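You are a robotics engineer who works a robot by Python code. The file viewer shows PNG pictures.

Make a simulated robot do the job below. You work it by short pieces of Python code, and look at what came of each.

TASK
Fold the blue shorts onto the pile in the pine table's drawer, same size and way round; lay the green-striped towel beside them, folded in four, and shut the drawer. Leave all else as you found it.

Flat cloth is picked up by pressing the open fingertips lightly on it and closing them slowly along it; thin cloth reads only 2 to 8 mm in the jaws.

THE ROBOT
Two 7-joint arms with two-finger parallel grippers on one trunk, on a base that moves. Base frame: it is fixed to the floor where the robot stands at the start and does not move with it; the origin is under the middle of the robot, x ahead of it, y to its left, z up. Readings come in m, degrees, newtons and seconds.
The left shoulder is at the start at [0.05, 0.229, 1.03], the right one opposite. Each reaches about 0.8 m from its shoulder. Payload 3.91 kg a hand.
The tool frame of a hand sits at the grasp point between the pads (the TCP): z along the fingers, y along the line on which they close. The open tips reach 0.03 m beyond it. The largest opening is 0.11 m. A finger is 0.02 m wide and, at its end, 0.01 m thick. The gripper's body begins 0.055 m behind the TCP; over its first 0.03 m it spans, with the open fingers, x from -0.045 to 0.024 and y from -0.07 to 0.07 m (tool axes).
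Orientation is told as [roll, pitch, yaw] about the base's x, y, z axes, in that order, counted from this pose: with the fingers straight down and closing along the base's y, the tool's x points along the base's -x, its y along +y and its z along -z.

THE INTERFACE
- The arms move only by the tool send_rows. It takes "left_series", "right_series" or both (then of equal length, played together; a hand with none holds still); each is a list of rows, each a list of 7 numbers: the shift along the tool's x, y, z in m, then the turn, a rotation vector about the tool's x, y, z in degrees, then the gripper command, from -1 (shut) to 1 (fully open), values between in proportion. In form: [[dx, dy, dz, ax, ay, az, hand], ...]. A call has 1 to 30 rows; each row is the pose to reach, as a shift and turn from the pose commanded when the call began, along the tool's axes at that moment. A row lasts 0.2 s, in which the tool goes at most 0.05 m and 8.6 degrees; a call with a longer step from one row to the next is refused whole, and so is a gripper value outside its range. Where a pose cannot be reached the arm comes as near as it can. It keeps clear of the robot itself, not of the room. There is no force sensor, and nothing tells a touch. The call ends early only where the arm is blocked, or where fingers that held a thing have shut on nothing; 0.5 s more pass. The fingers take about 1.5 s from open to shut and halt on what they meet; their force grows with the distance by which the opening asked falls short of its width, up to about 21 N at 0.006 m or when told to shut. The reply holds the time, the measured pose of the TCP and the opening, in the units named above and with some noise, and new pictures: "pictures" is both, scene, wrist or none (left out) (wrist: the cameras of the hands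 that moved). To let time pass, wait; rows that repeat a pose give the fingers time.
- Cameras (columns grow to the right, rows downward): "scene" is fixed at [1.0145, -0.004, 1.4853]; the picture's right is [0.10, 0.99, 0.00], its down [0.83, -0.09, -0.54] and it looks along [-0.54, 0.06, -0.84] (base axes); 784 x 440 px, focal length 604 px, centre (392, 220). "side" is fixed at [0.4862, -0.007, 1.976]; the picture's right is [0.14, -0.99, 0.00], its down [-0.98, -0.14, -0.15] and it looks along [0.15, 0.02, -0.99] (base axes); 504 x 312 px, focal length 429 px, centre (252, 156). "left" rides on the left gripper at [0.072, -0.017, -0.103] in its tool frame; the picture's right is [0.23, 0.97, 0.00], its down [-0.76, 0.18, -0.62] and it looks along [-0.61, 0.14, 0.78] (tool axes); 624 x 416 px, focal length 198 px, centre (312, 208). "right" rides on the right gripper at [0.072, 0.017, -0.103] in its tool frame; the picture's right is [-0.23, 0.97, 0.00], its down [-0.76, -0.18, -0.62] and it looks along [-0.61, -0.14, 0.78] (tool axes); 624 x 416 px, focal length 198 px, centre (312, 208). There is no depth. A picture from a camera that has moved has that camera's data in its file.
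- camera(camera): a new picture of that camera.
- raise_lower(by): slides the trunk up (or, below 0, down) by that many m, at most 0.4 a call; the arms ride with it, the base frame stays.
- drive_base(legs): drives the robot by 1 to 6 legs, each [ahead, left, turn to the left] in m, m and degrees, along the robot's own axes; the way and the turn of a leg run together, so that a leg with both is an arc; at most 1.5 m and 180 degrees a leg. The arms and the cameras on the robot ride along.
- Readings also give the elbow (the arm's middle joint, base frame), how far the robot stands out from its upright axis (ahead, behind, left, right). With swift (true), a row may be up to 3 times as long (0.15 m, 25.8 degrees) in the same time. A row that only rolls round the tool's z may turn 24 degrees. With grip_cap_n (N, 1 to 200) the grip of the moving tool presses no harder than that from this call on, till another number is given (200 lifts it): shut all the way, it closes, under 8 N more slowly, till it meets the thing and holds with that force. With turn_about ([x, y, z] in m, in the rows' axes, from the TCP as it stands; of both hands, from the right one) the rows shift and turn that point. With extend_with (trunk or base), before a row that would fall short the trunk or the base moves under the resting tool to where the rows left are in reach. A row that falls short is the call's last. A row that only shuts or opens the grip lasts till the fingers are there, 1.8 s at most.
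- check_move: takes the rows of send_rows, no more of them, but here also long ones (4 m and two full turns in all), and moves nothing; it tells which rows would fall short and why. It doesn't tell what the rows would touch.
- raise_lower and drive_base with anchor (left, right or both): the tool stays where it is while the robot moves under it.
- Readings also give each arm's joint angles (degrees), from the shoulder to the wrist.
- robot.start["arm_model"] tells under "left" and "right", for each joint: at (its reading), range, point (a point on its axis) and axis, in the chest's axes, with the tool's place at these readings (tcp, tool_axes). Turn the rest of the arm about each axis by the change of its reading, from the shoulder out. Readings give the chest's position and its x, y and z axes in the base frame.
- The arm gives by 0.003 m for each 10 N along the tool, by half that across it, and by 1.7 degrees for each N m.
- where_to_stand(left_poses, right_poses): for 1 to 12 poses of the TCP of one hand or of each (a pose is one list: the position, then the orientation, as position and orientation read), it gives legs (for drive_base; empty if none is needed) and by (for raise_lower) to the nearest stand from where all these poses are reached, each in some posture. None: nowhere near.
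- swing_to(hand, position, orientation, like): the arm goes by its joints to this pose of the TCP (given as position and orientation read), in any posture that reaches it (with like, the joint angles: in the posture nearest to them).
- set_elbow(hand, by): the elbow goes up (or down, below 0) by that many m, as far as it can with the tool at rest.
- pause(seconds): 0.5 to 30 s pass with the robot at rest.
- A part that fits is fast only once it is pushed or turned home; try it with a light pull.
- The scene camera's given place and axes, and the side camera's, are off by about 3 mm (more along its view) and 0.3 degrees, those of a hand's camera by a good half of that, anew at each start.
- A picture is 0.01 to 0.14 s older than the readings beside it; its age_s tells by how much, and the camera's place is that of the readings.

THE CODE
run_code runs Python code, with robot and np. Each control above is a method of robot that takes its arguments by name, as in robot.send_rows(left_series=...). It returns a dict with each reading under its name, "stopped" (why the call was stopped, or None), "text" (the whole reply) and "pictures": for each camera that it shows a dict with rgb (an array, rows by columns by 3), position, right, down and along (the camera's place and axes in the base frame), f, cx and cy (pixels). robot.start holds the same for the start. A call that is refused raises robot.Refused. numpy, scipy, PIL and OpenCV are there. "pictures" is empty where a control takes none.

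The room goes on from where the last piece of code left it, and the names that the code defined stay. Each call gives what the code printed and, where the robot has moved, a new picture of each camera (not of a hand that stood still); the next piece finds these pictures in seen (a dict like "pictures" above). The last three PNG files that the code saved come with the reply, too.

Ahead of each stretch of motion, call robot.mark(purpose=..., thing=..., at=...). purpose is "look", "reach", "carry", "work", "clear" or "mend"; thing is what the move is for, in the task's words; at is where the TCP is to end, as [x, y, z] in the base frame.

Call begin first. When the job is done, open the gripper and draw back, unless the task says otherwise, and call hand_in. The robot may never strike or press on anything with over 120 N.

Request:
begin()

```text
The code runs in /workdir/runs/start0.
time_s: 0.0
left_position: [0.5068, 0.2579, 0.9551]
left_orientation: [-0.3, 0.0, -0.3]
left_width: 0.11
left_joint angles: [109.5, 45.8, -98.0, 86.4, 103.4, -96.7, 40.3]
left_elbow: [0.268, 0.437, 1.1049]
right_position: [0.3776, -0.1777, 0.903]
right_orientation: [0.4, -0.3, -0.1]
right_width: 0.11
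right_joint angles: [93.9, 50.0, -81.9, 120.7, -82.3, 97.7, -108.5]
right_elbow: [0.2641, -0.454, 1.0479]
trunk travel left (down, up): [-0.25, 0.253]
robot x, y, heading: [0.0012, -0.0011, 0.1]
stands out: [0.56, 0.3, 0.5, 0.52]
chest position: [-0.0, -0.0, 1.0303]
chest axes: [[1.0, 0.0, 0.0], [0.0, 1.0, 0.0], [0.0, 0.0, 1.0]]
at 0 s; pictures: scene, right, left, side
```

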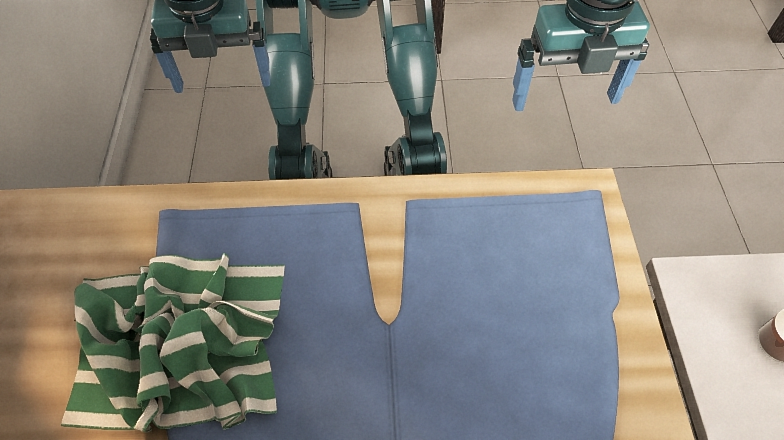

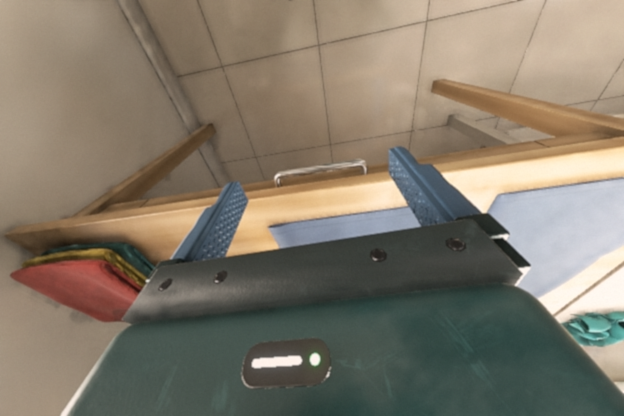

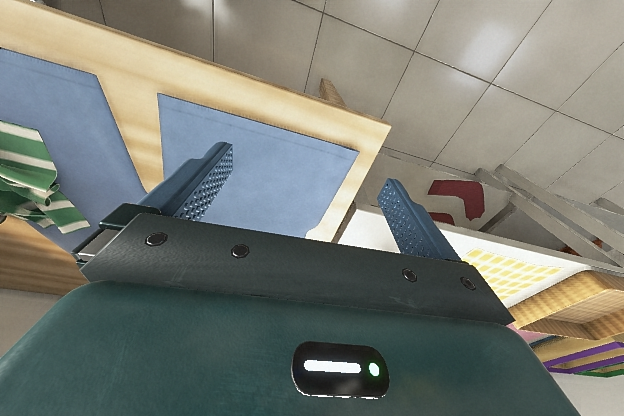

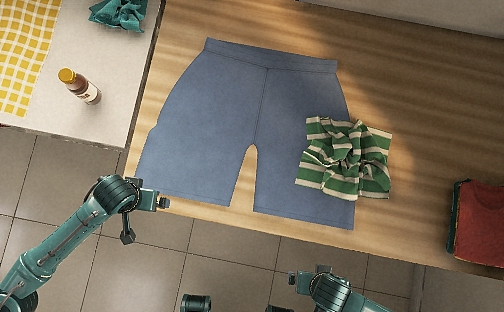

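```python
import numpy as np, json
from PIL import Image, ImageDraw
print(robot.start.keys())
for k,v in robot.start.items():
    if k not in('pictures','text'): print(k, v)
P0=robot.start['pictures']
for k,p in P0.items():
    print(k,{a:(b if a!='rgb' else b.shape) for a,b in p.items()})
def big(p,name,s=2,box=None):
    im=Image.fromarray(np.asarray(p['rgb']).astype(np.uint8))
    if box: im=im.crop(box)
    im=im.resize((int(im.width*s),int(im.height*s)),Image.LANCZOS); im.save(name); return im
big(P0['side'],'a.png',3); big(P0['scene'],'b.png',2); big(P0['right'],'c.png',2.5)
```

```text
dict_keys(['stopped', 'text', 'time_s', 'left_position', 'left_orientation', 'left_width', 'left_joint angles', 'left_elbow', 'right_position', 'right_orientation', 'right_width', 'right_joint angles', 'right_elbow', 'trunk travel left (down, up)', 'robot x, y, heading', 'stands out', 'chest position', 'chest axes', 'pictures', 'arm_model'])
stopped None
time_s 0.0
left_position [0.5068, 0.2579, 0.9551]
left_orientation [-0.3, 0.0, -0.3]
left_width 0.11
left_joint angles [109.5, 45.8, -98.0, 86.4, 103.4, -96.7, 40.3]
left_elbow [0.268, 0.437, 1.1049]
right_position [0.3776, -0.1777, 0.903]
right_orientation [0.4, -0.3, -0.1]
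right_width 0.11
right_joint angles [93.9, 50.0, -81.9, 120.7, -82.3, 97.7, -108.5]
right_elbow [0.2641, -0.454, 1.0479]
trunk travel left (down, up) [-0.25, 0.253]
robot x, y, heading [0.0012, -0.0011, 0.1]
stands out [0.56, 0.3, 0.5, 0.52]
chest position [-0.0, -0.0, 1.0303]
chest axes [[1.0, 0.0, 0.0], [0.0, 1.0, 0.0], [0.0, 0.0, 1.0]]
arm_model {'left': {'at': [109.54, 45.75, -98.04, 86.45, 103.4, -96.71, 40.25], 'range': [[-66.0, 170.0], [-23.0, 147.0], [-147.0, 147.0], [2.0, 144.0], [-164.0, 164.0], [-115.0, 115.0], [-172.0, 172.0]], 'point': [[0.05, 0.1646, 0.0], [0.05, 0.229, 0.0], [0.1112, 0.2956, 0.0217], [0.2681, 0.4373, 0.0744], [0.3528, 0.3905, 0.0905], [0.5068, 0.2589, 0.1148], [0.5068, 0.2586, 0.0599]], 'axis': [[0.0, -1.0, 0.0], [-0.3344, 0.0, 0.9424], [-0.6576, -0.7164, -0.2334], [0.2367, 0.0976, -0.9667], [-0.7546, 0.6451, -0.1196], [-0.6501, -0.7598, 0.0038], [0.0003, 0.0047, 1.0]], 'slides': [False, False, False, False, False, False, False], 'tcp': [0.5067, 0.258, -0.0751], 'tool_axes': [[-1.0, 0.0053, 0.0002], [0.0053, 1.0, -0.0047], [-0.0003, -0.0047, -1.0]]}, 'right': {'at': [93.88, 50.02, -81.93, 120.71, -82.26, 97.7, -108.49], 'range': [[-66.0, 170.0], [-23.0, 147.0], [-147.0, 147.0], [2.0, 144.0], [-164.0, 164.0], [-115.0, 115.0], [-172.0, 172.0]], 'point': [[0.05, -0.1646, 0.0], [0.05, -0.229, 0.0], [0.1096, -0.3003, 0.004], [0.2637, -0.4538, 0.0173], [0.3126, -0.3704, 0.0337], [0.3769, -0.179, 0.0627], [0.3771, -0.1786, 0.0077]], 'axis': [[0.0, -1.0, 0.0], [0.0677, 0.0, -0.9977], [0.6411, -0.7662, 0.0435], [-0.1743, -0.0902, 0.9806], [0.3152, 0.9383, 0.1423], [-0.9479, 0.3187, -0.0019], [0.0044, 0.0074, -1.0]], 'slides': [False, False, False, False, False, False, False], 'tcp': [0.3777, -0.1776, -0.1273], 'tool_axes': [[-1.0, 0.0017, -0.0044],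 [0.0016, 1.0, 0.0074], [0.0044, 0.0074, -1.0]]}}
scene {'position': array([ 1.0145, -0.004 ,  1.4853]), 'right': array([0.1027, 0.9947, 0.    ]), 'down': array([ 0.8343, -0.0861, -0.5446]), 'along': array([-0.5417,  0.0559, -0.8387]), 'f': 604.4, 'cx': 392.0, 'cy': 220.0, 'age_s': 0.045, 'rgb': (440, 784, 3)}
right {'position': array([ 0.3054, -0.1611,  1.0058]), 'right': array([0.2291, 0.9733, 0.0084]), 'down': array([ 0.7584, -0.1839,  0.6253]), 'along': array([ 0.6102, -0.1368, -0.7804]), 'f': 197.6, 'cx': 312.0, 'cy': 208.0, 'age_s': 0.047, 'rgb': (416, 624, 3)}
left {'position': array([0.4344, 0.242 , 1.0566]), 'right': array([-0.2217,  0.9751, -0.0043]), 'down': array([0.7626, 0.1762, 0.6224]), 'along': array([ 0.6077,  0.1346, -0.7827]), 'f': 197.6, 'cx': 312.0, 'cy': 208.0, 'age_s': 0.031, 'rgb': (416, 624, 3)}
side {'position': array([ 0.4862, -0.007 ,  1.976 ]), 'right': array([ 0.1381, -0.9904,  0.    ]), 'down': array([-0.9788, -0.1365, -0.1524]), 'along': array([ 0.151 ,  0.0211, -0.9883]), 'f': 428.6, 'cx': 252.0, 'cy': 156.0, 'age_s': 0.082, 'rgb': (312, 504, 3)}
at 0 s; pictures: a.png, b.png, c.png
```

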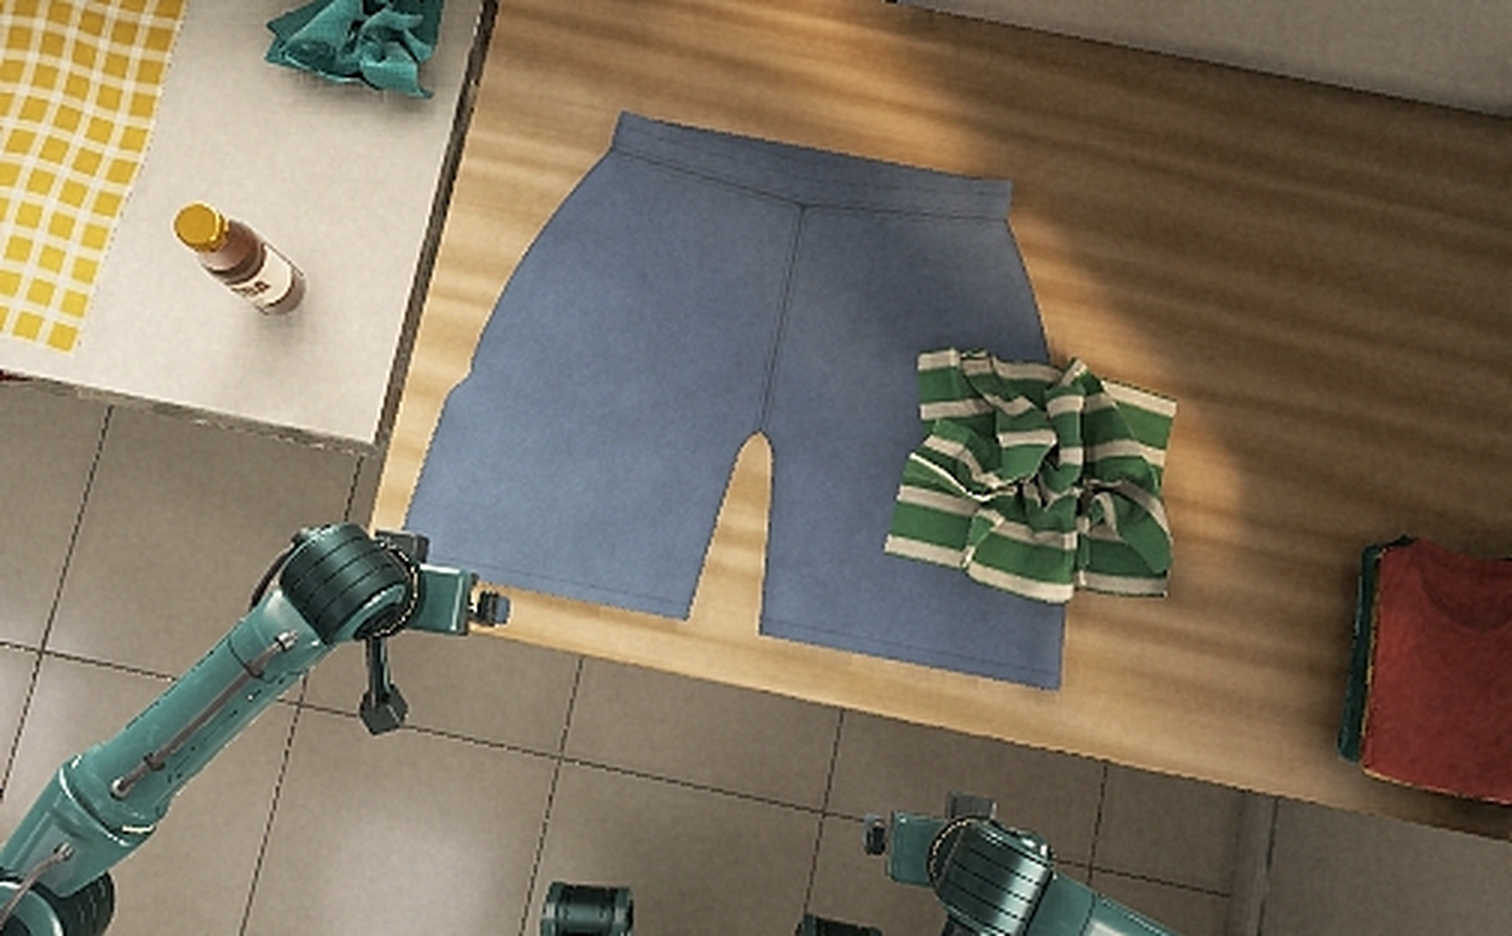

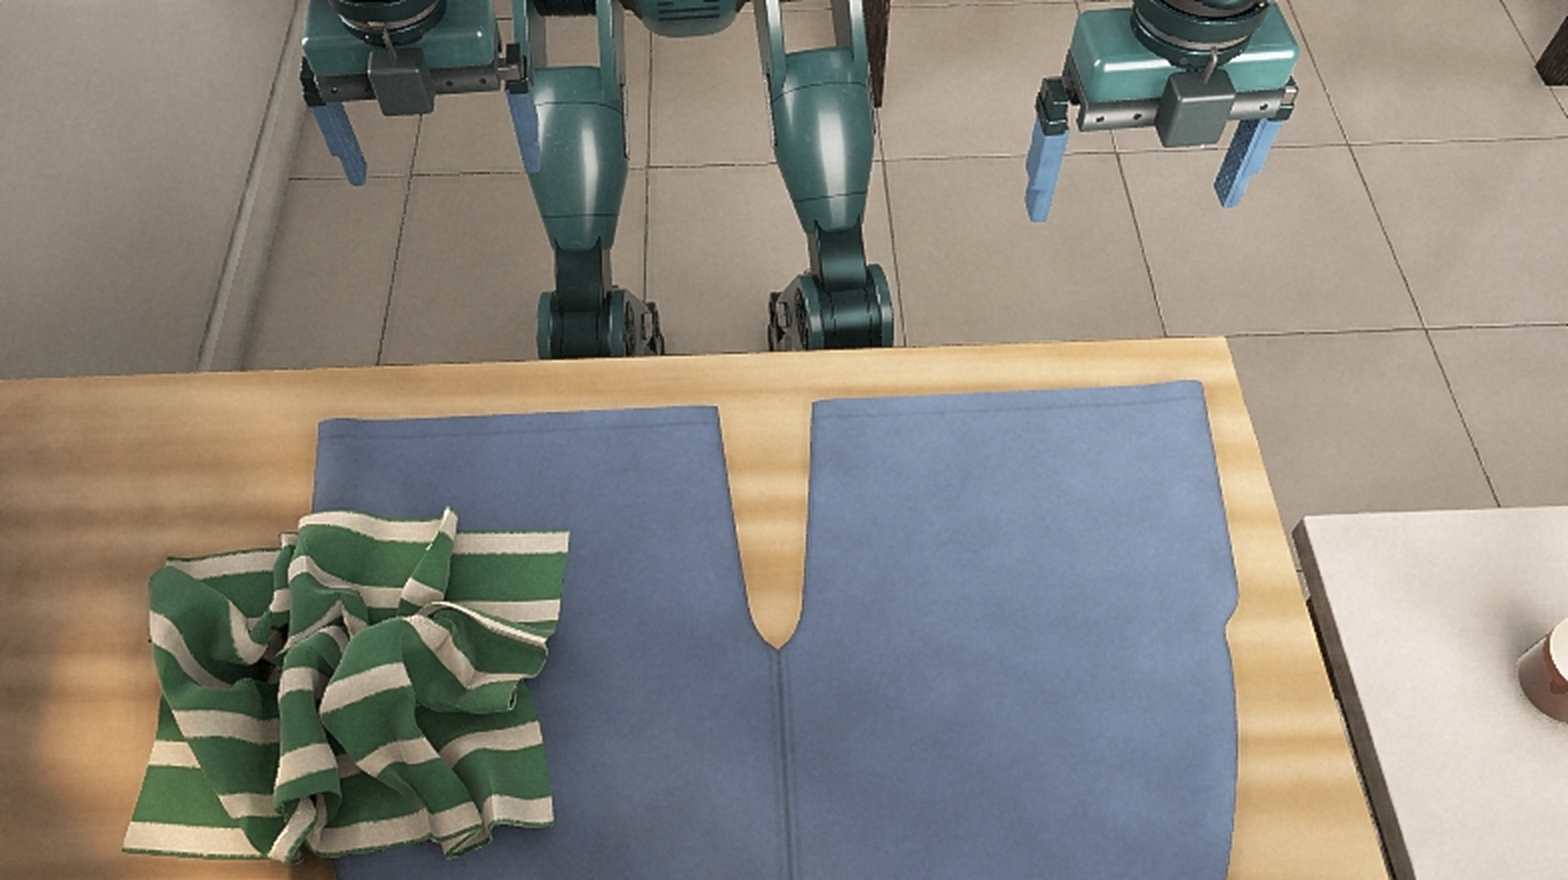

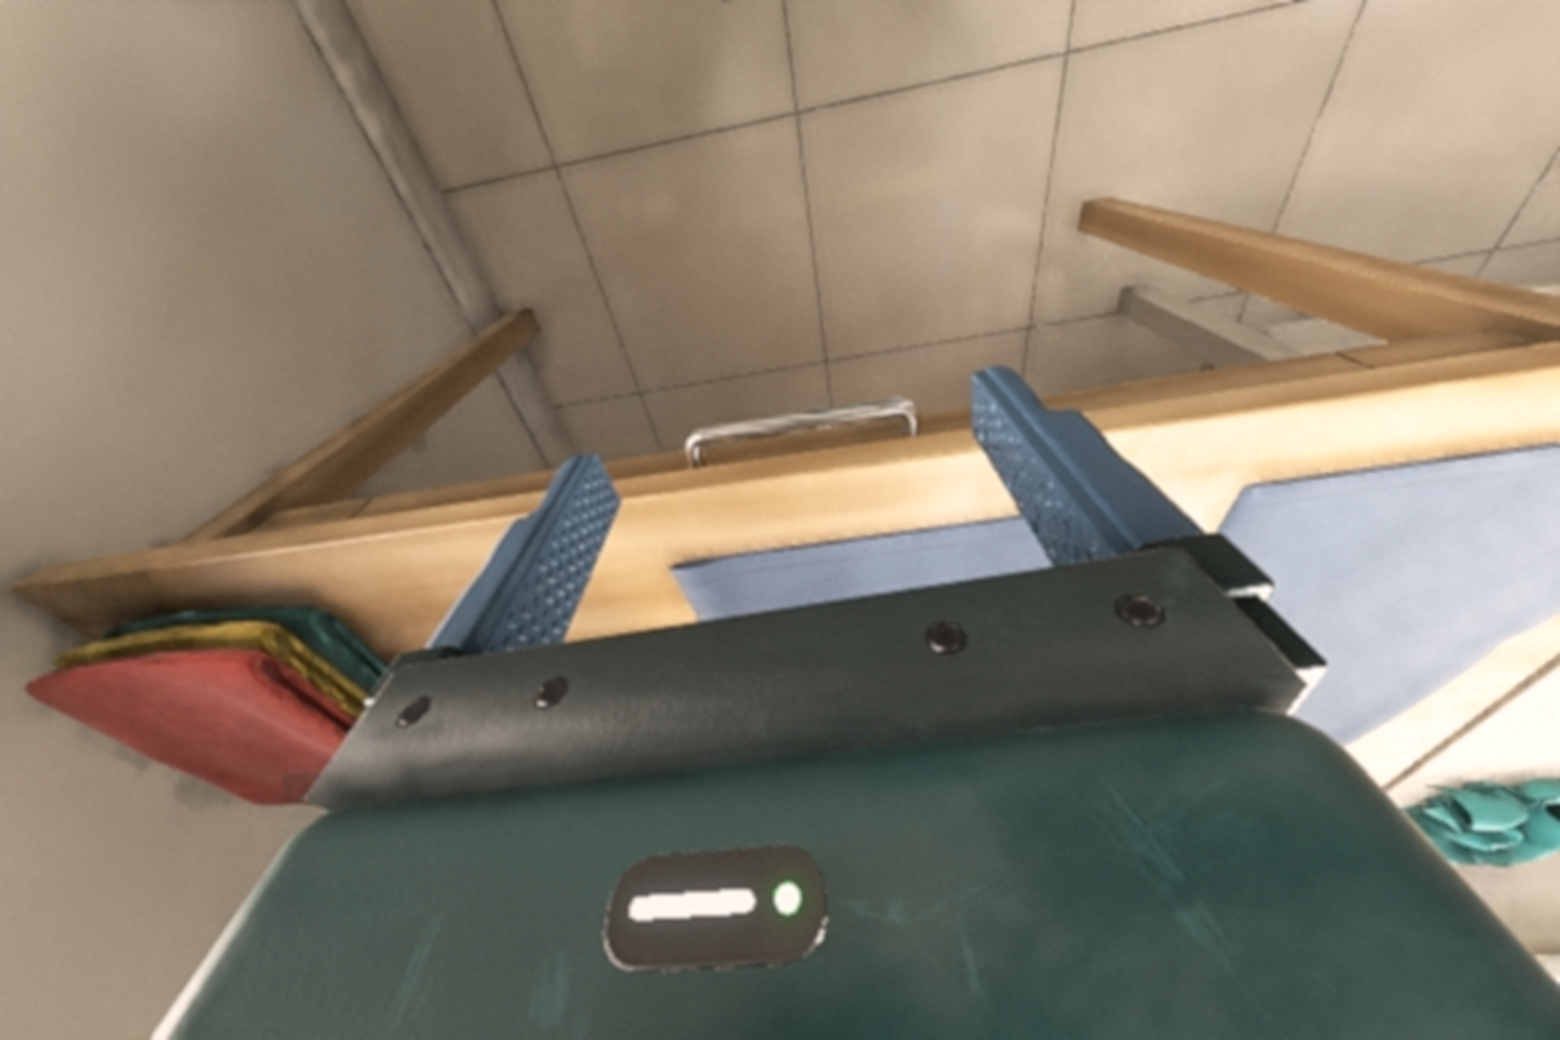

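```python
def ray(p,u,v):
    d=np.array(p['along'])+np.array(p['right'])*(u-p['cx'])/p['f']+np.array(p['down'])*(v-p['cy'])/p['f']
    return np.array(p['position'],float), d/np.linalg.norm(d)
def onz(p,u,v,z):
    o,d=ray(p,u,v); return o+d*(z-o[2])/d[2]
def onx(p,u,v,x):
    o,d=ray(p,u,v); return o+d*(x-o[0])/d[0]
def proj(p,X):
    r=np.array(X,float)-p['position']; w=r@p['along']
    return np.array([p['cx']+p['f']*(r@p['right'])/w, p['cy']+p['f']*(r@p['down'])/w])
def tri(*obs):
    A=np.zeros((3,3));b=np.zeros(3);R=[]
    for p,u,v in obs:
        o,d=ray(p,u,v);M=np.eye(3)-np.outer(d,d);A+=M;b+=M@o;R.append((o,M))
    X=np.linalg.solve(A,b); return X.round(4),[round(float(np.linalg.norm(M@(X-o))),4) for o,M in R]
np.set_printoptions(precision=4,suppress=True,linewidth=160)
S,T,Rr,L=P0['scene'],P0['side'],P0['right'],P0['left']
print('crotch',tri((S,779/2,649/2),(T,760/3,432/3)))
print('R leg outer',tri((S,319/2,420/2),(T,1060/3,689/3),(Rr,672/2.5,566/2.5)))
print('R leg inner',tri((S,718/2,406/2),(T,761/3,634/3),(L,97,74)))
print('L leg inner',tri((S,813/2,402/2),(T,687/3,619/3),(L,159,94)))
print('L leg outer',tri((S,1202/2,381/2),(L,358,152)))
print('table corner',tri((S,1226/2,337/2),(L,391,125)))
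print('notch',tri((S,1226/2,623/2),(T,469/3,377/3)))
print('towel c',tri((S,569/2,532/2),(T,885/3,550/3)))
print('towel c2',tri((S,123/2,850/2),(T,1176/3,400/3)))
print('towel c3',tri((S,553/2,825/2),(T,919/3,353/3)))
```

```text
crotch (array([0.7066, 0.0222, 0.7635]), [0.0023, 0.0023])
R leg outer (array([ 0.5056, -0.2824,  0.7755]), [0.0001, 0.0045, 0.0045])
R leg inner (array([ 0.5158, -0.005 ,  0.7696]), [0.005, 0.0025, 0.0033])
L leg inner (array([0.5207, 0.0641, 0.7714]), [0.0042, 0.0014, 0.003])
L leg outer (array([0.5364, 0.3414, 0.7745]), [0.0075, 0.0075])
table corner (array([0.4916, 0.3766, 0.7631]), [0.0076, 0.0076])
notch (array([0.721 , 0.3072, 0.7712]), [0.0038, 0.0038])
towel c (array([ 0.61  , -0.1101,  0.768 ]), [0.0021, 0.0021])
towel c2 (array([ 0.7924, -0.3709,  0.7625]), [0.0015, 0.0015])
towel c3 (array([ 0.8042, -0.1203,  0.7648]), [0.0013, 0.0013])
at 0 s; pictures: none, as the robot has not moved
```

```python
import cv2
def ortho(p,z,xr=(0.2,1.25),yr=(-1.0,0.6),res=0.001,name=None,grid=0.1,marks=()):
    # image up = +x, image left = +y
    xs=np.arange(xr[1],xr[0],-res); ys=np.arange(yr[1],yr[0],-res)
    X,Y=np.meshgrid(xs,ys,indexing='ij')
    r=np.stack([X,Y,np.full_like(X,z)],-1)-p['position']
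    w=r@p['along']; 
    u=p['cx']+p['f']*(r@p['right'])/w; v=p['cy']+p['f']*(r@p['down'])/w
    u[w<=0.01]=-10
    im=cv2.remap(np.asarray(p['rgb']).astype(np.uint8),(u-0.5).astype(np.float32),(v-0.5).astype(np.float32),cv2.INTER_CUBIC)
    I=Image.fromarray(im); d=ImageDraw.Draw(I,'RGBA')
    if grid:
        for x in np.arange(np.ceil(xr[0]/grid)*grid,xr[1],grid):
            r_=(xr[1]-x)/res; d.line([(0,r_),(I.width,r_)],fill=(255,255,255,70)); d.text((2,r_),f'{x:.2f}',fill=(255,255,0,255))
        for y in np.arange(np.ceil(yr[0]/grid)*grid,yr[1],grid):
            c=(yr[1]-y)/res; d.line([(c,0),(c,I.height)],fill=(255,255,255,70)); d.text((c+2,2),f'{y:.2f}',fill=(255,255,0,255))
    for m in marks:
        c=(yr[1]-m[1])/res; r_=(xr[1]-m[0])/res; d.ellipse([c-4,r_-4,c+4,r_+4],outline=(255,0,0,255),width=2)
    if name: I.save(name)
    return I
ortho(T,0.766,name='a.png'); ortho(S,0.766,name='b.png'); ortho(Rr,0.766,name='c.png')
```

```text
at 0 s; pictures: a.png, b.png, c.png
```

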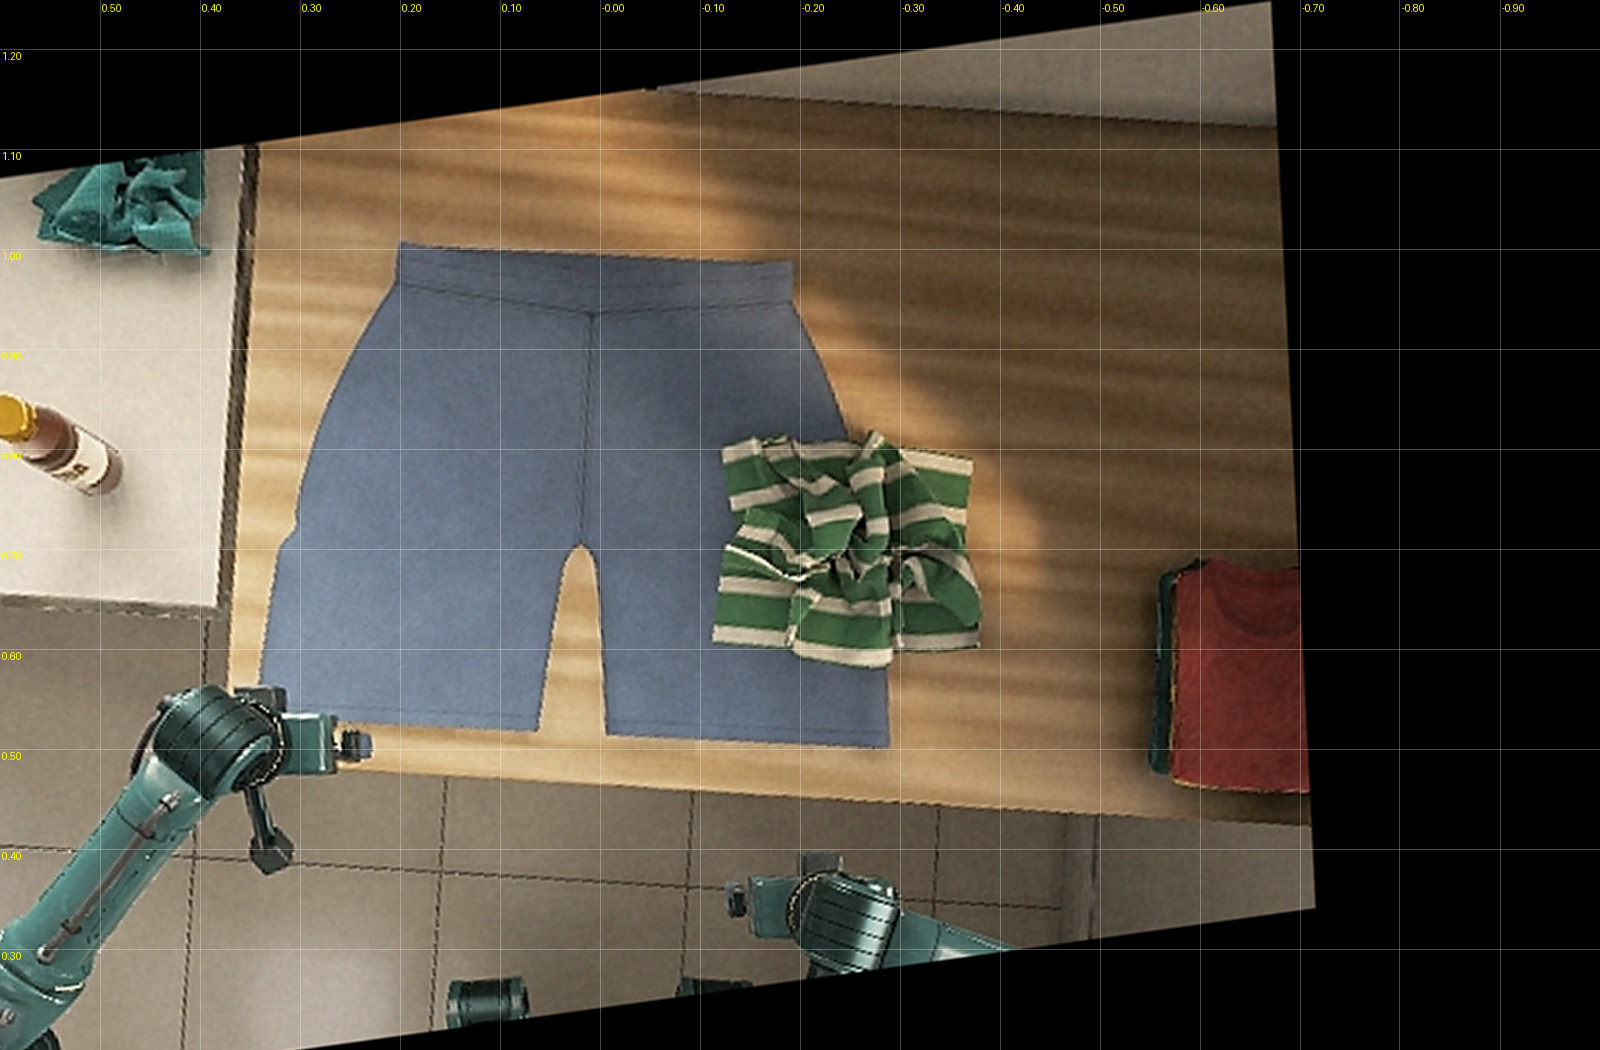

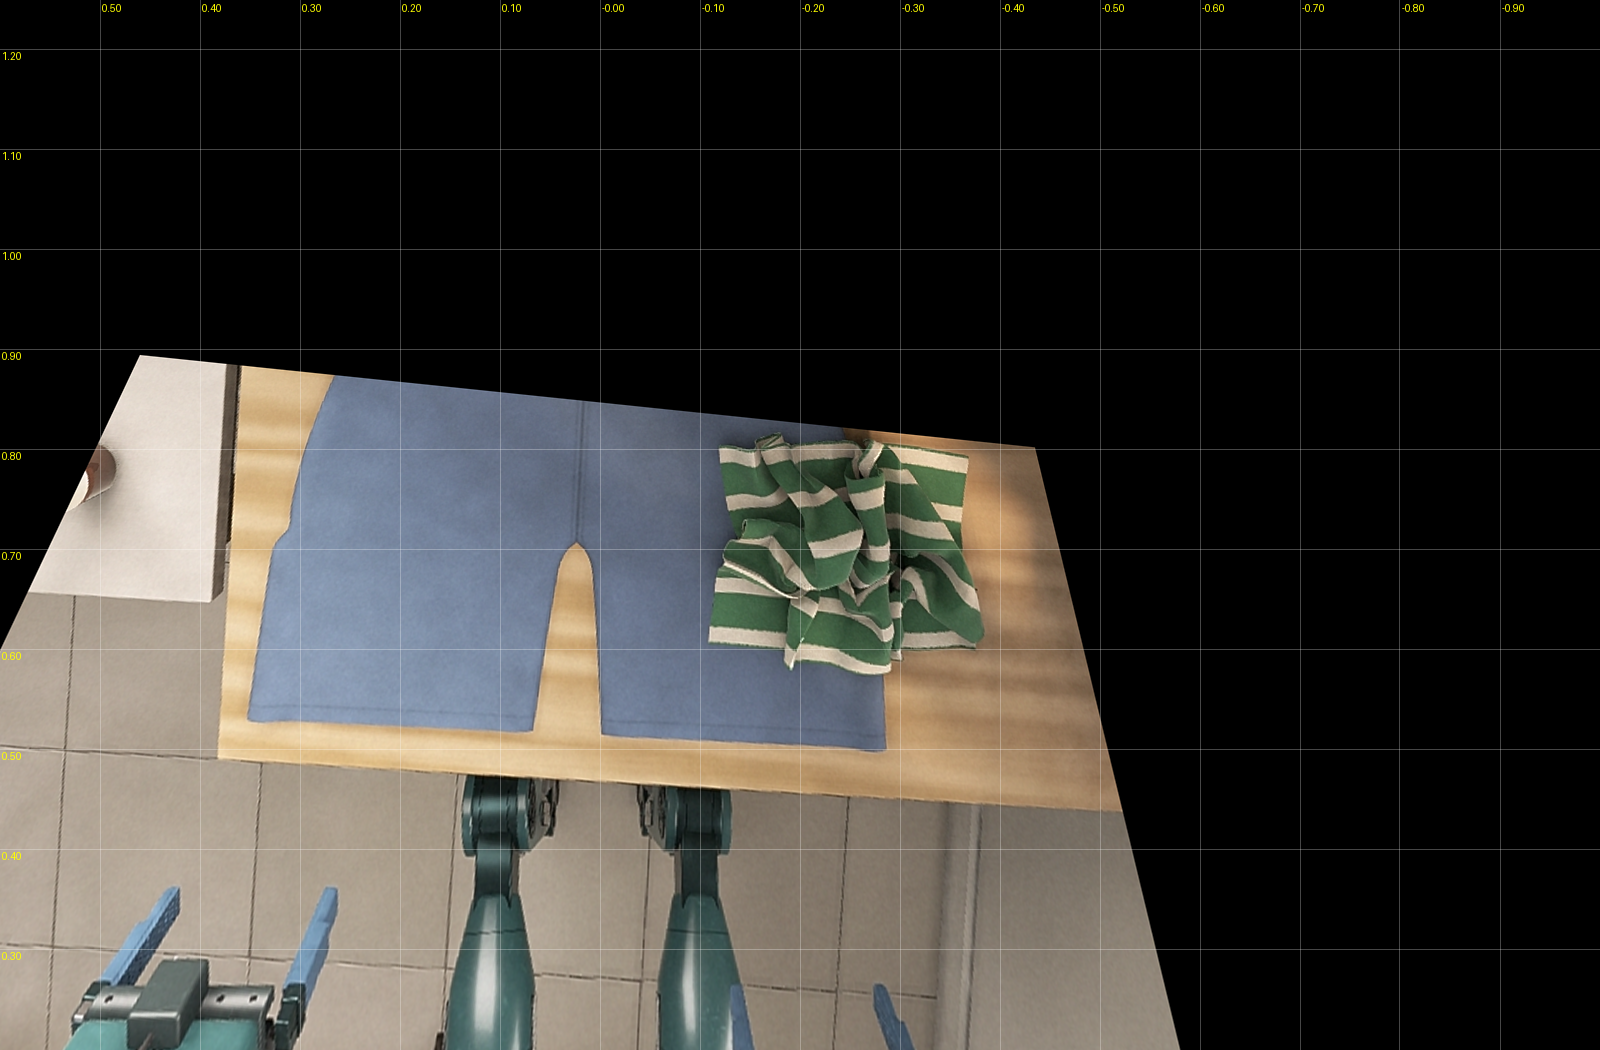

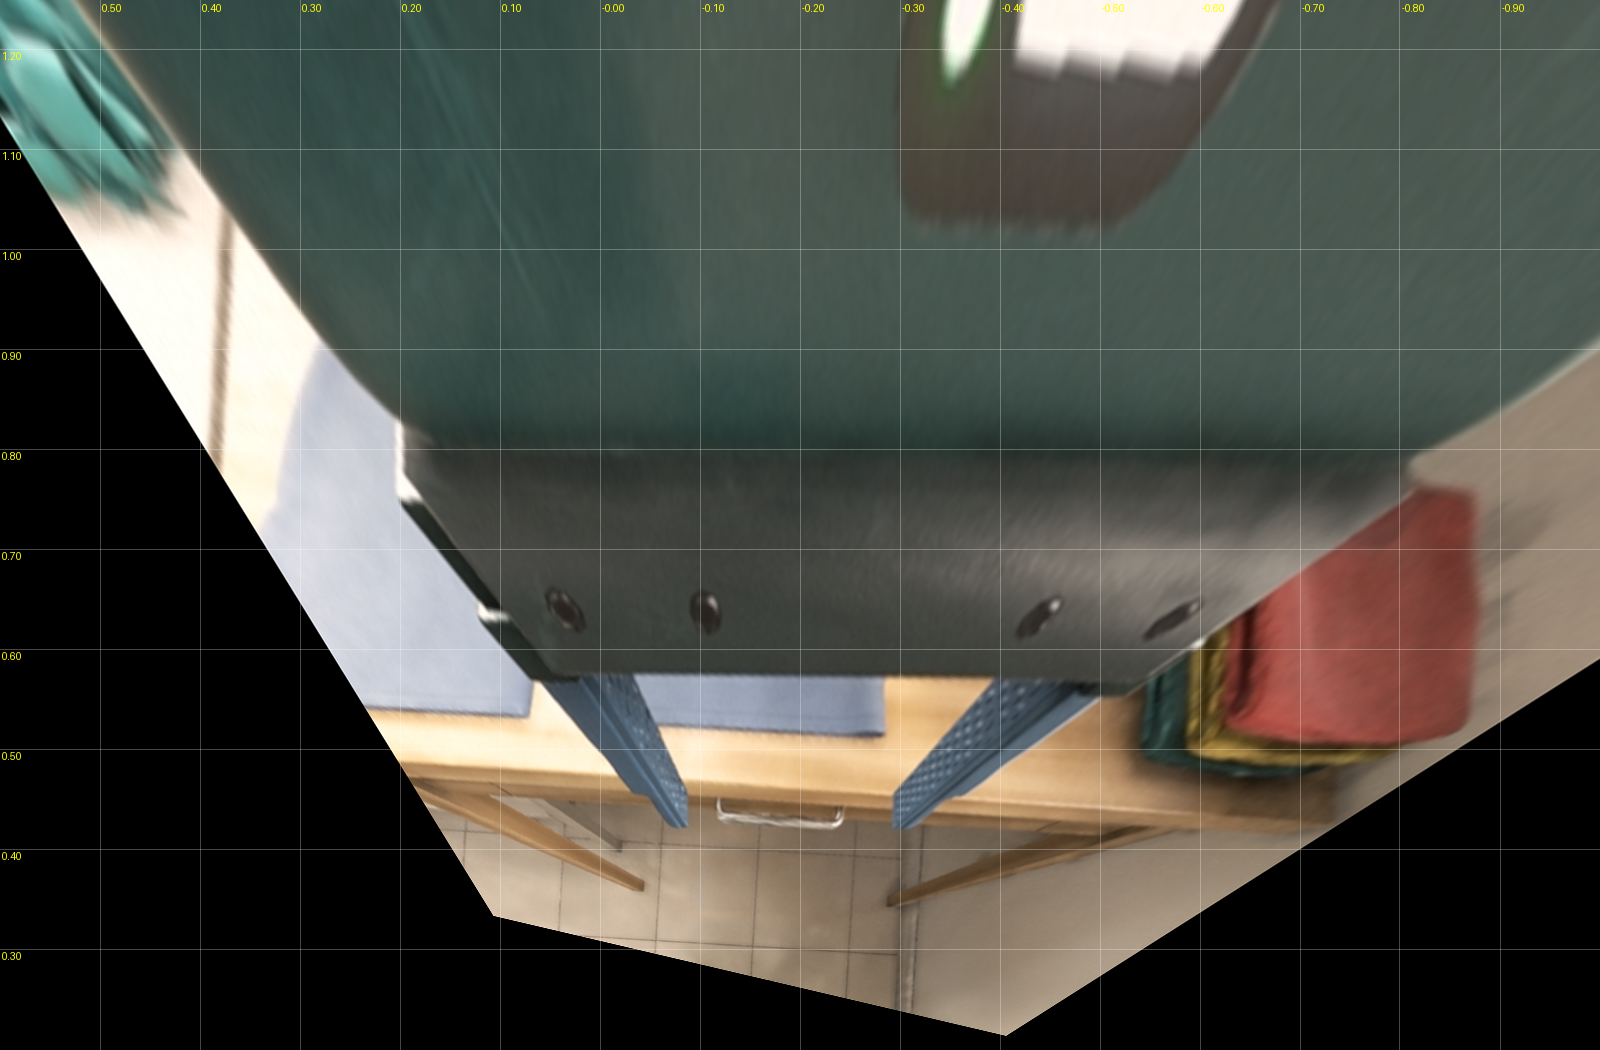

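```python
big(S,'a.png',5,(40,235,310,440)); big(Rr,'b.png',6,(230,130,430,220)); big(S,'c.png',4,(230,0,490,200))
print('drum L',tri((S,425,150),(T,196,303)))
print('drum R',tri((S,290,160),(T,280,312)))
for u,v in [(1083/2.5,232/2.5),(1100/2.5,200/2.5),(538/2.5,328/2.5),(525/2.5,310/2.5)]: print('leg foot',onz(Rr,u,v,0))
for u,v in [(442/2.5,190/2.5),(555/2.5,405/2.5)]: print('wall',onz(Rr,u,v,0))
for u,v in [(290/2,179/2),(243/2,365/2)]: print('wall S',onz(S,u,v,0))
for u,v in [(880/2,107/2),(1545/2,85/2)]: print('dark leg S',onz(S,u,v,0))
print(onz(S,0,190,.765),onz(S,613,168.5,.765))
print(onz(Rr,15/2.5,588/2.5,.765))
```

```text
drum L (array([0.1953, 0.1468, 0.4812]), [0.0048, 0.0048])
drum R (array([ 0.2086, -0.1364,  0.5001]), [0.0025, 0.0025])
leg foot [0.5777 0.3396 0.    ]
leg foot [0.5333 0.3612 0.    ]
leg foot [ 0.5043 -0.6918  0.    ]
leg foot [ 0.4677 -0.6982  0.    ]
wall [ 0.261  -0.7291  0.    ]
wall [ 0.6616 -0.7423  0.    ]
wall S [-0.5587 -0.6879  0.    ]
wall S [-0.1654 -0.7125  0.    ]
dark leg S [-0.6319  0.3381  0.    ]
dark leg S [-0.5656  1.544   0.    ]
[ 0.4379 -0.5231  0.765 ] [0.4915 0.3842 0.765 ]
[ 0.4279 -0.7294  0.765 ]
at 0 s; pictures: a.png, b.png, c.png
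```

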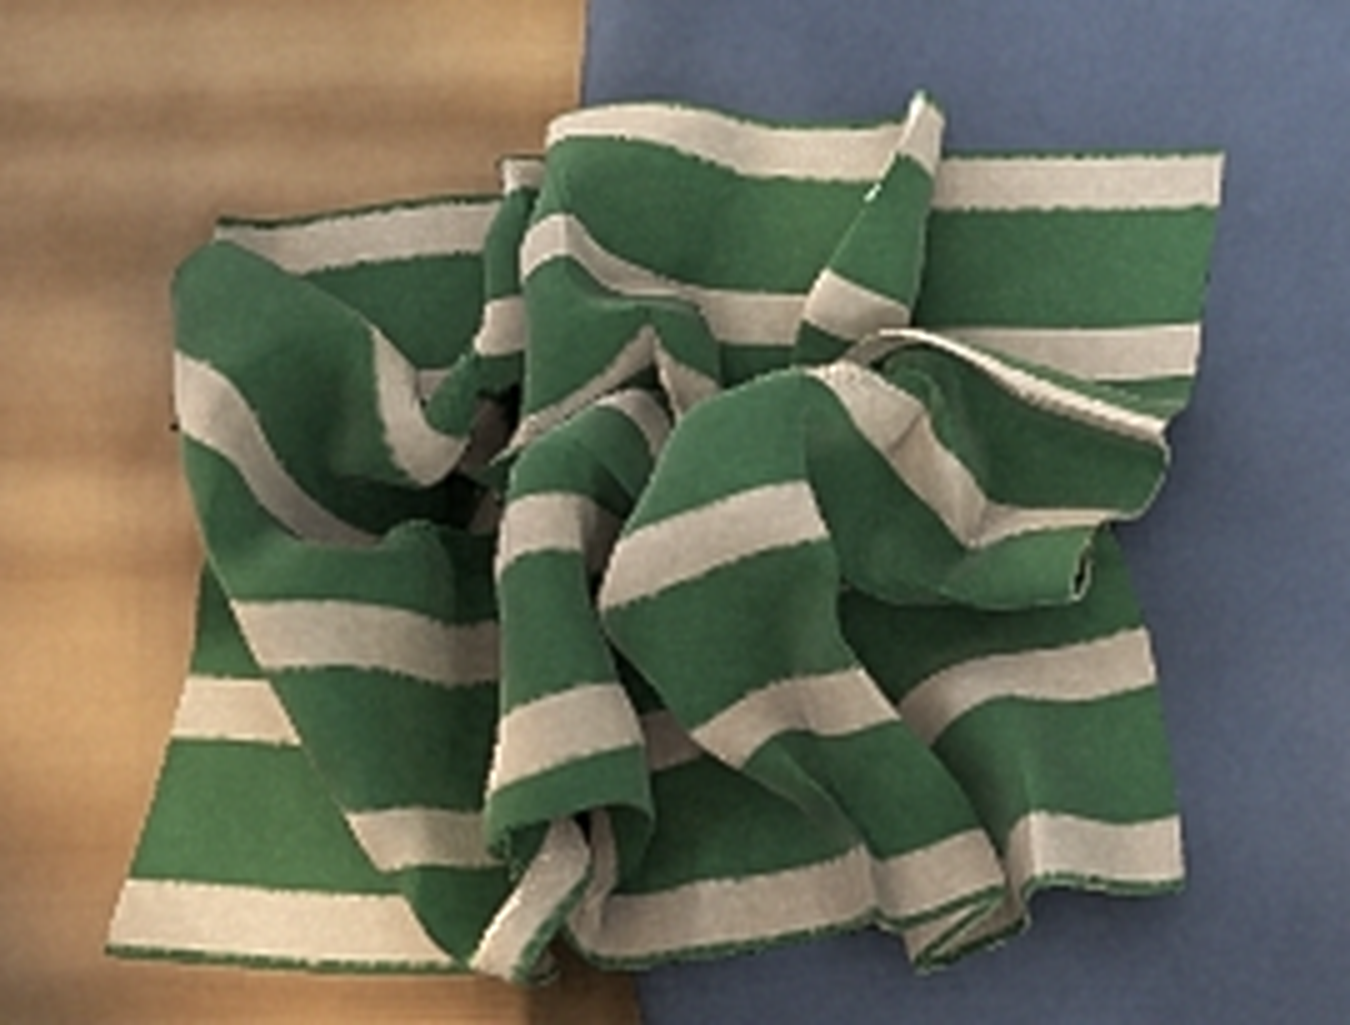

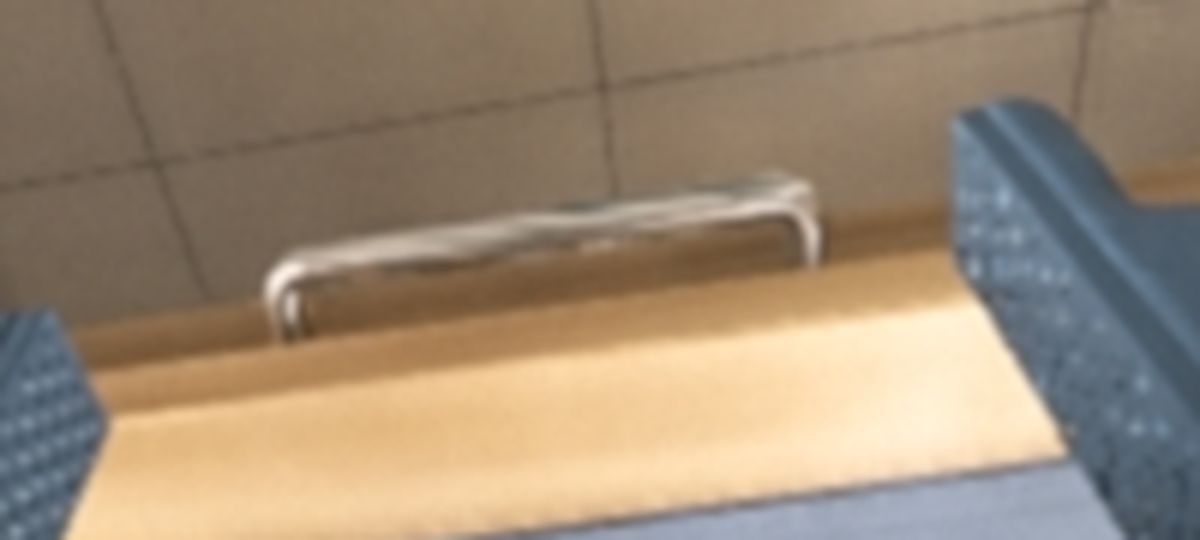

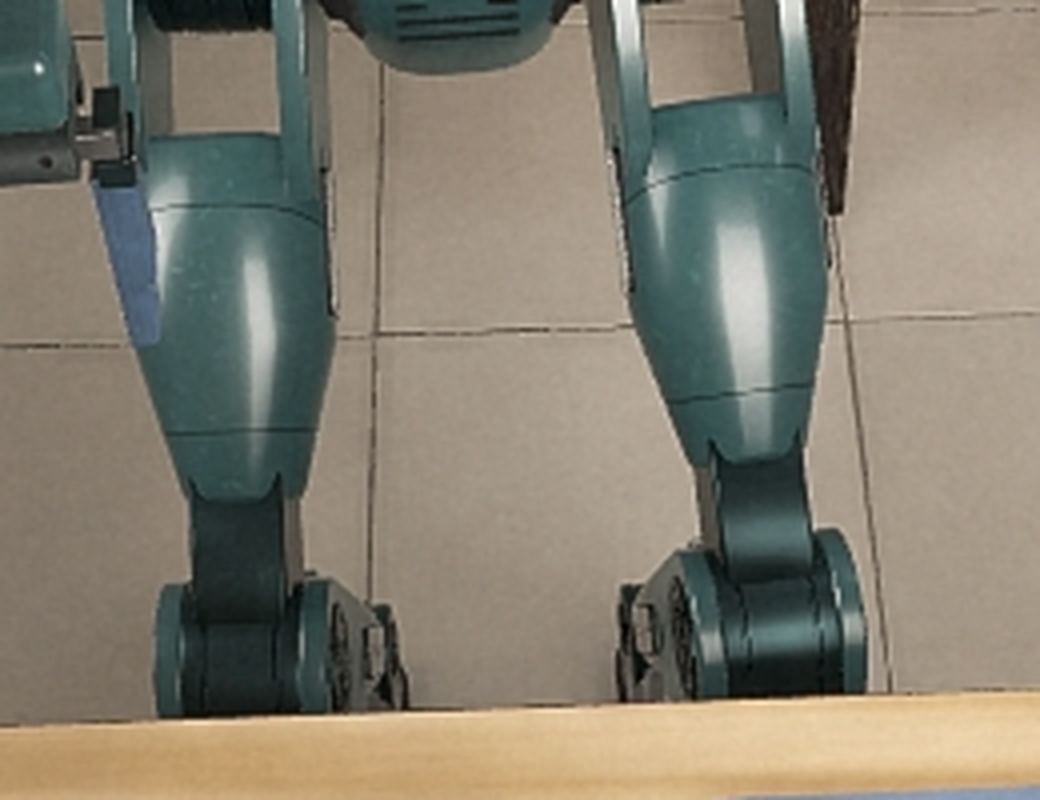

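```python
from scipy.spatial.transform import Rotation as Ro, Slerp
from scipy.optimize import least_squares
R0=np.diag([-1.,1,-1])
def RofO(o): return Ro.from_euler('xyz',o,degrees=True).as_matrix()@R0
def OofR(R): return Ro.from_matrix(R@R0).as_euler('xyz',degrees=True)
def Rz(a): return Ro.from_euler('z',a,degrees=True).as_matrix()
def Ry(a): return Ro.from_euler('y',a,degrees=True).as_matrix()
def Rx(a): return Ro.from_euler('x',a,degrees=True).as_matrix()
def tool(spin=0,tilt=0,az=0):
    # fingers down, spun by 'spin' about vertical, then leaned by 'tilt' so that the tips point to azimuth az
    return Rz(az)@Ry(-tilt)@Rz(-az)@Rz(spin)@R0
def G(w): return float(np.clip(w/0.11*2-1,-1,1))
last=robot.start
cmd={}
def sync(r,hands=('left','right')):
    for h in hands:
        g=cmd[h][2] if h in cmd else 1.0
        cmd[h]=[np.array(r[h+'_position'],float),RofO(r[h+'_orientation']),g]
sync(last)
def rows_of(h,poses):
    p0,Rc,_=cmd[h]
    return [[*map(float,Rc.T@(np.array(p)-p0)),*map(float,Ro.from_matrix(Rc.T@R).as_rotvec(degrees=True)),float(g)] for p,R,g in poses]
def seg(a,b,n):
    sl=Slerp([0,1],Ro.from_matrix([a[1],b[1]]))
    return [(np.array(a[0])+(np.array(b[0])-np.array(a[0]))*t,sl(t).as_matrix(),a[2]+(b[2]-a[2])*t) for t in np.arange(1,n+1)/n]
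def need(a,b,v=0.045,w=8.0):
    return max(1,int(np.ceil(max(np.linalg.norm(np.array(b[0])-np.array(a[0]))/v,np.degrees(Ro.from_matrix(a[1].T@b[1]).magnitude())/w)-1e-6)))
def path(h,wps,v=0.045,w=8.0,start=None):
    out=[];a=start or cmd[h]
    for b in wps:
        n=b[3] if len(b)>3 else need(a,b,v,w)
        out+=seg(a,b,n);a=b
    return out
def show(r):
    print('t',r.get('time_s'),'stopped',r.get('stopped'),'base',r.get('robot x, y, heading'),'chest',r.get('chest position'))
    for h in('left','right'):
        if h+'_position' in r: print(' ',h,r[h+'_position'],r[h+'_orientation'],'w',r[h+'_width'],'err',(np.array(r[h+'_position'])-cmd[h][0]).round(4),'q',r[h+'_joint angles'],'el',r[h+'_elbow'])
def play(left=None,right=None,**kw):
    global last
    P={h:p for h,p in(('left',left),('right',right)) if p}
    n=max(len(p) for p in P.values())
    for h in P: P[h]=list(P[h])+[P[h][-1]]*(n-len(P[h]))
    for i in range(0,n,30):
        a={h+'_series':rows_of(h,P[h][i:i+30]) for h in P}
        r=robot.send_rows(**a,**kw); last=r
        for h in P: cmd[h]=list(P[h][i:i+30][-1][:3])
        if r['stopped']:
            show(r);print(r['text']); sync(r,P.keys()); return r
    show(r); return r
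def check(left=None,right=None):
    P={h:p for h,p in(('left',left),('right',right)) if p}
    n=max(len(p) for p in P.values())
    for h in P: P[h]=list(P[h])+[P[h][-1]]*(n-len(P[h]))
    idx=np.unique(np.linspace(0,n-1,min(n,30)).round().astype(int))
    r=robot.check_move(**{h+'_series':rows_of(h,[P[h][i] for i in idx]) for h in P}); print(r['text']); return r
AM=robot.start['arm_model']
def fk(h,q):
    m=AM[h];Rt=np.eye(3);t=np.zeros(3);pts=[]
    for i in range(7):
        ax=np.array(m['axis'][i]);pt=np.array(m['point'][i]);pts.append(Rt@pt+t)
        Ri=Ro.from_rotvec(ax/np.linalg.norm(ax)*np.radians(q[i]-m['at'][i])).as_matrix()
        t=t+Rt@(pt-Ri@pt);Rt=Rt@Ri
    return Rt@np.array(m['tcp'])+t,Rt@np.array(m['tool_axes']).T,pts
def ik(h,p,R,q0,base=(0,0,0),cz=1.03,wq=0.002):
    B=Rz(base[2]);pc=B.T@(np.array(p)-np.array([base[0],base[1],cz]));Rc=B.T@R
    rg=np.array(AM[h]['range']);q0=np.clip(q0,rg[:,0]+2.1,rg[:,1]-2.1)
    def f(q):
        a,b,_=fk(h,q);return np.r_[(a-pc)*100,Ro.from_matrix(b.T@Rc).as_rotvec()*20,(q-q0)*wq]
    s=least_squares(f,q0,bounds=(rg[:,0]+2,rg[:,1]-2));e=f(s.x)
    return s.x,np.linalg.norm(e[:3])/100,np.degrees(np.linalg.norm(e[3:6])/20),B@fk(h,s.x)[2][3]+np.array([base[0],base[1],cz])
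A=-3.4
U=Rz(A)@np.array([1.,0,0]);V=Rz(A)@np.array([0,1.,0]);Z=np.array([0,0,1.])
for spin in(90,-90):
  for az in (0,20,35):
    for tilt in (65,80):
        R=tool(spin+az+A,tilt,az+A)
        p=np.array([0.40,-0.21,0.72])
        print('== spin',spin,'az',az,'tilt',tilt)
        check(right=path('right',[(p,R,0),(np.array([0.455,-0.20,0.695]),R,0),(np.array([0.18,-0.185,0.695]),R,0)]))
```

```text
== spin 90 az 0 tilt 65
right hand would fall short: row 12, 13, 14, 15, 16, 17, 18, 19, 20, 21, 22, 23 (row 12: joint 3, 5 at its end (1 is at the shoulder); short by 0.01 m and 6.0 degrees; no clear posture reaches the last pose from here; it does with the base 0.071 m ahead and 0.071 to the left; with extend_with the robot looks for a place from which the rows are in reach)
== spin 90 az 0 tilt 80
right hand would fall short: row 12, 13, 14, 15, 16, 17, 18, 19, 20, 21, 22, 23, 24 (row 12: joint 3, 5 at its end (1 is at the shoulder); short by 0.011 m and 6.0 degrees; no clear posture reaches the last pose from here; it does with the base 0.071 m ahead and 0.071 to the left; with extend_with the robot looks for a place from which the rows are in reach)
== spin 90 az 20 tilt 65
right hand would fall short: row 11, 12, 13, 14, 15, 16, 17, 18, 19, 20, 21, 22, 23, 24 (row 11: joint 4, 5 at its end (1 is at the shoulder); short by 0.012 m and 7.0 degrees; no clear posture reaches the last pose from here; it does with the base 0.071 m ahead and 0.071 to the left; with extend_with the robot looks for a place from which the rows are in reach)
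== spin 90 az 20 tilt 80
right hand would fall short: row 11, 12, 13, 14, 15, 16, 17, 18, 19, 20, 21, 22, 23, 24, 25 (row 11: joint 3, 4, 5 at its end (1 is at the shoulder); short by 0.014 m and 9.0 degrees; no clear posture reaches the last pose from here; it does with the base 0.071 m ahead and 0.071 to the left; with extend_with the robot looks for a place from which the rows are in reach)
== spin 90 az 35 tilt 65
right hand would fall short: row 12, 13, 14, 15, 16, 17, 18, 19, 20, 21, 22, 23, 24, 25, 26 (row 12: joint 4, 5, 7 at its end (1 is at the shoulder); short by 0.013 m and 8.0 degrees; no clear posture reaches the last pose from here; it does with the base 0.071 m ahead and 0.071 to the left; with extend_with the robot looks for a place from which the rows are in reach)
== spin 90 az 35 tilt 80
right hand would fall short: row 9, 10, 11, 12, 13, 14, 15, 16, 17, 18, 19, 20, 21, 22, 23, 24, 25, 26, 27 (row 9: joint 4 at its end (1 is at the shoulder); short by 0.004 m and 3.0 degrees; no clear posture reaches the last pose from here; it does with the base 0.071 m ahead and 0.071 to the left; with extend_with the robot looks for a place from which the rows are in reach)
== spin -90 az 0 tilt 65
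right hand would fall short: row 10, 11, 12, 13, 14, 15, 16, 17, 18, 19, 20, 21, 22, 23 (row 10: joint 4, 5 at its end (1 is at the shoulder); short by 0.006 m and 3.0 degrees; no clear posture reaches the last pose from here; it does with the base 0.0 m ahead and 0.1 to the left; with extend_with the robot looks for a place from which the rows are in reach)
== spin -90 az 0 tilt 80
right hand would fall short: row 11, 12, 13, 14, 15, 16, 17, 18, 19, 20, 21, 22, 23, 24 (row 11: the arm would meet the robot's body; short by 0.007 m and 4.0 degrees; no clear posture reaches the last pose from here; it does with the base 0.0 m ahead and 0.1 to the left; with extend_with the robot looks for a place from which the rows are in reach)
== spin -90 az 20 tilt 65
right hand would fall short: row 20, 21 (row 20: the arm would meet the robot's body; short by 0.022 m and 0.0 degrees; no clear posture reaches the last pose from here; it does with the base 0.071 m ahead and 0.071 to the left; with extend_with the robot looks for a place from which the rows are in reach)
== spin -90 az 20 tilt 80
right hand would fall short: row 20, 21, 22 (row 20: the arm would meet the robot's body; short by 0.017 m and 0.0 degrees; no clear posture reaches the last pose from here; it does with the base 0.071 m ahead and 0.071 to the left; with extend_with the robot looks for a place from which the rows are in reach)
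== spin -90 az 35 tilt 65
right hand would fall short: row 19, 20 (row 19: the arm would meet the robot's body; short by 0.027 m and 0.0 degrees; no clear posture reaches the last pose from here; it does with the base 0.071 m ahead and 0.071 to the left; with extend_with the robot looks for a place from which the rows are in reach)
== spin -90 az 35 tilt 80
right hand would fall short: row 20, 21 (row 20: the arm would meet the robot's body; short by 0.037 m and 0.0 degrees; no clear posture reaches the last pose from here; it does with the base 0.071 m ahead and 0.071 to the left; with extend_with the robot looks for a place from which the rows are in reach)
at 0 s; pictures: scene, side
```

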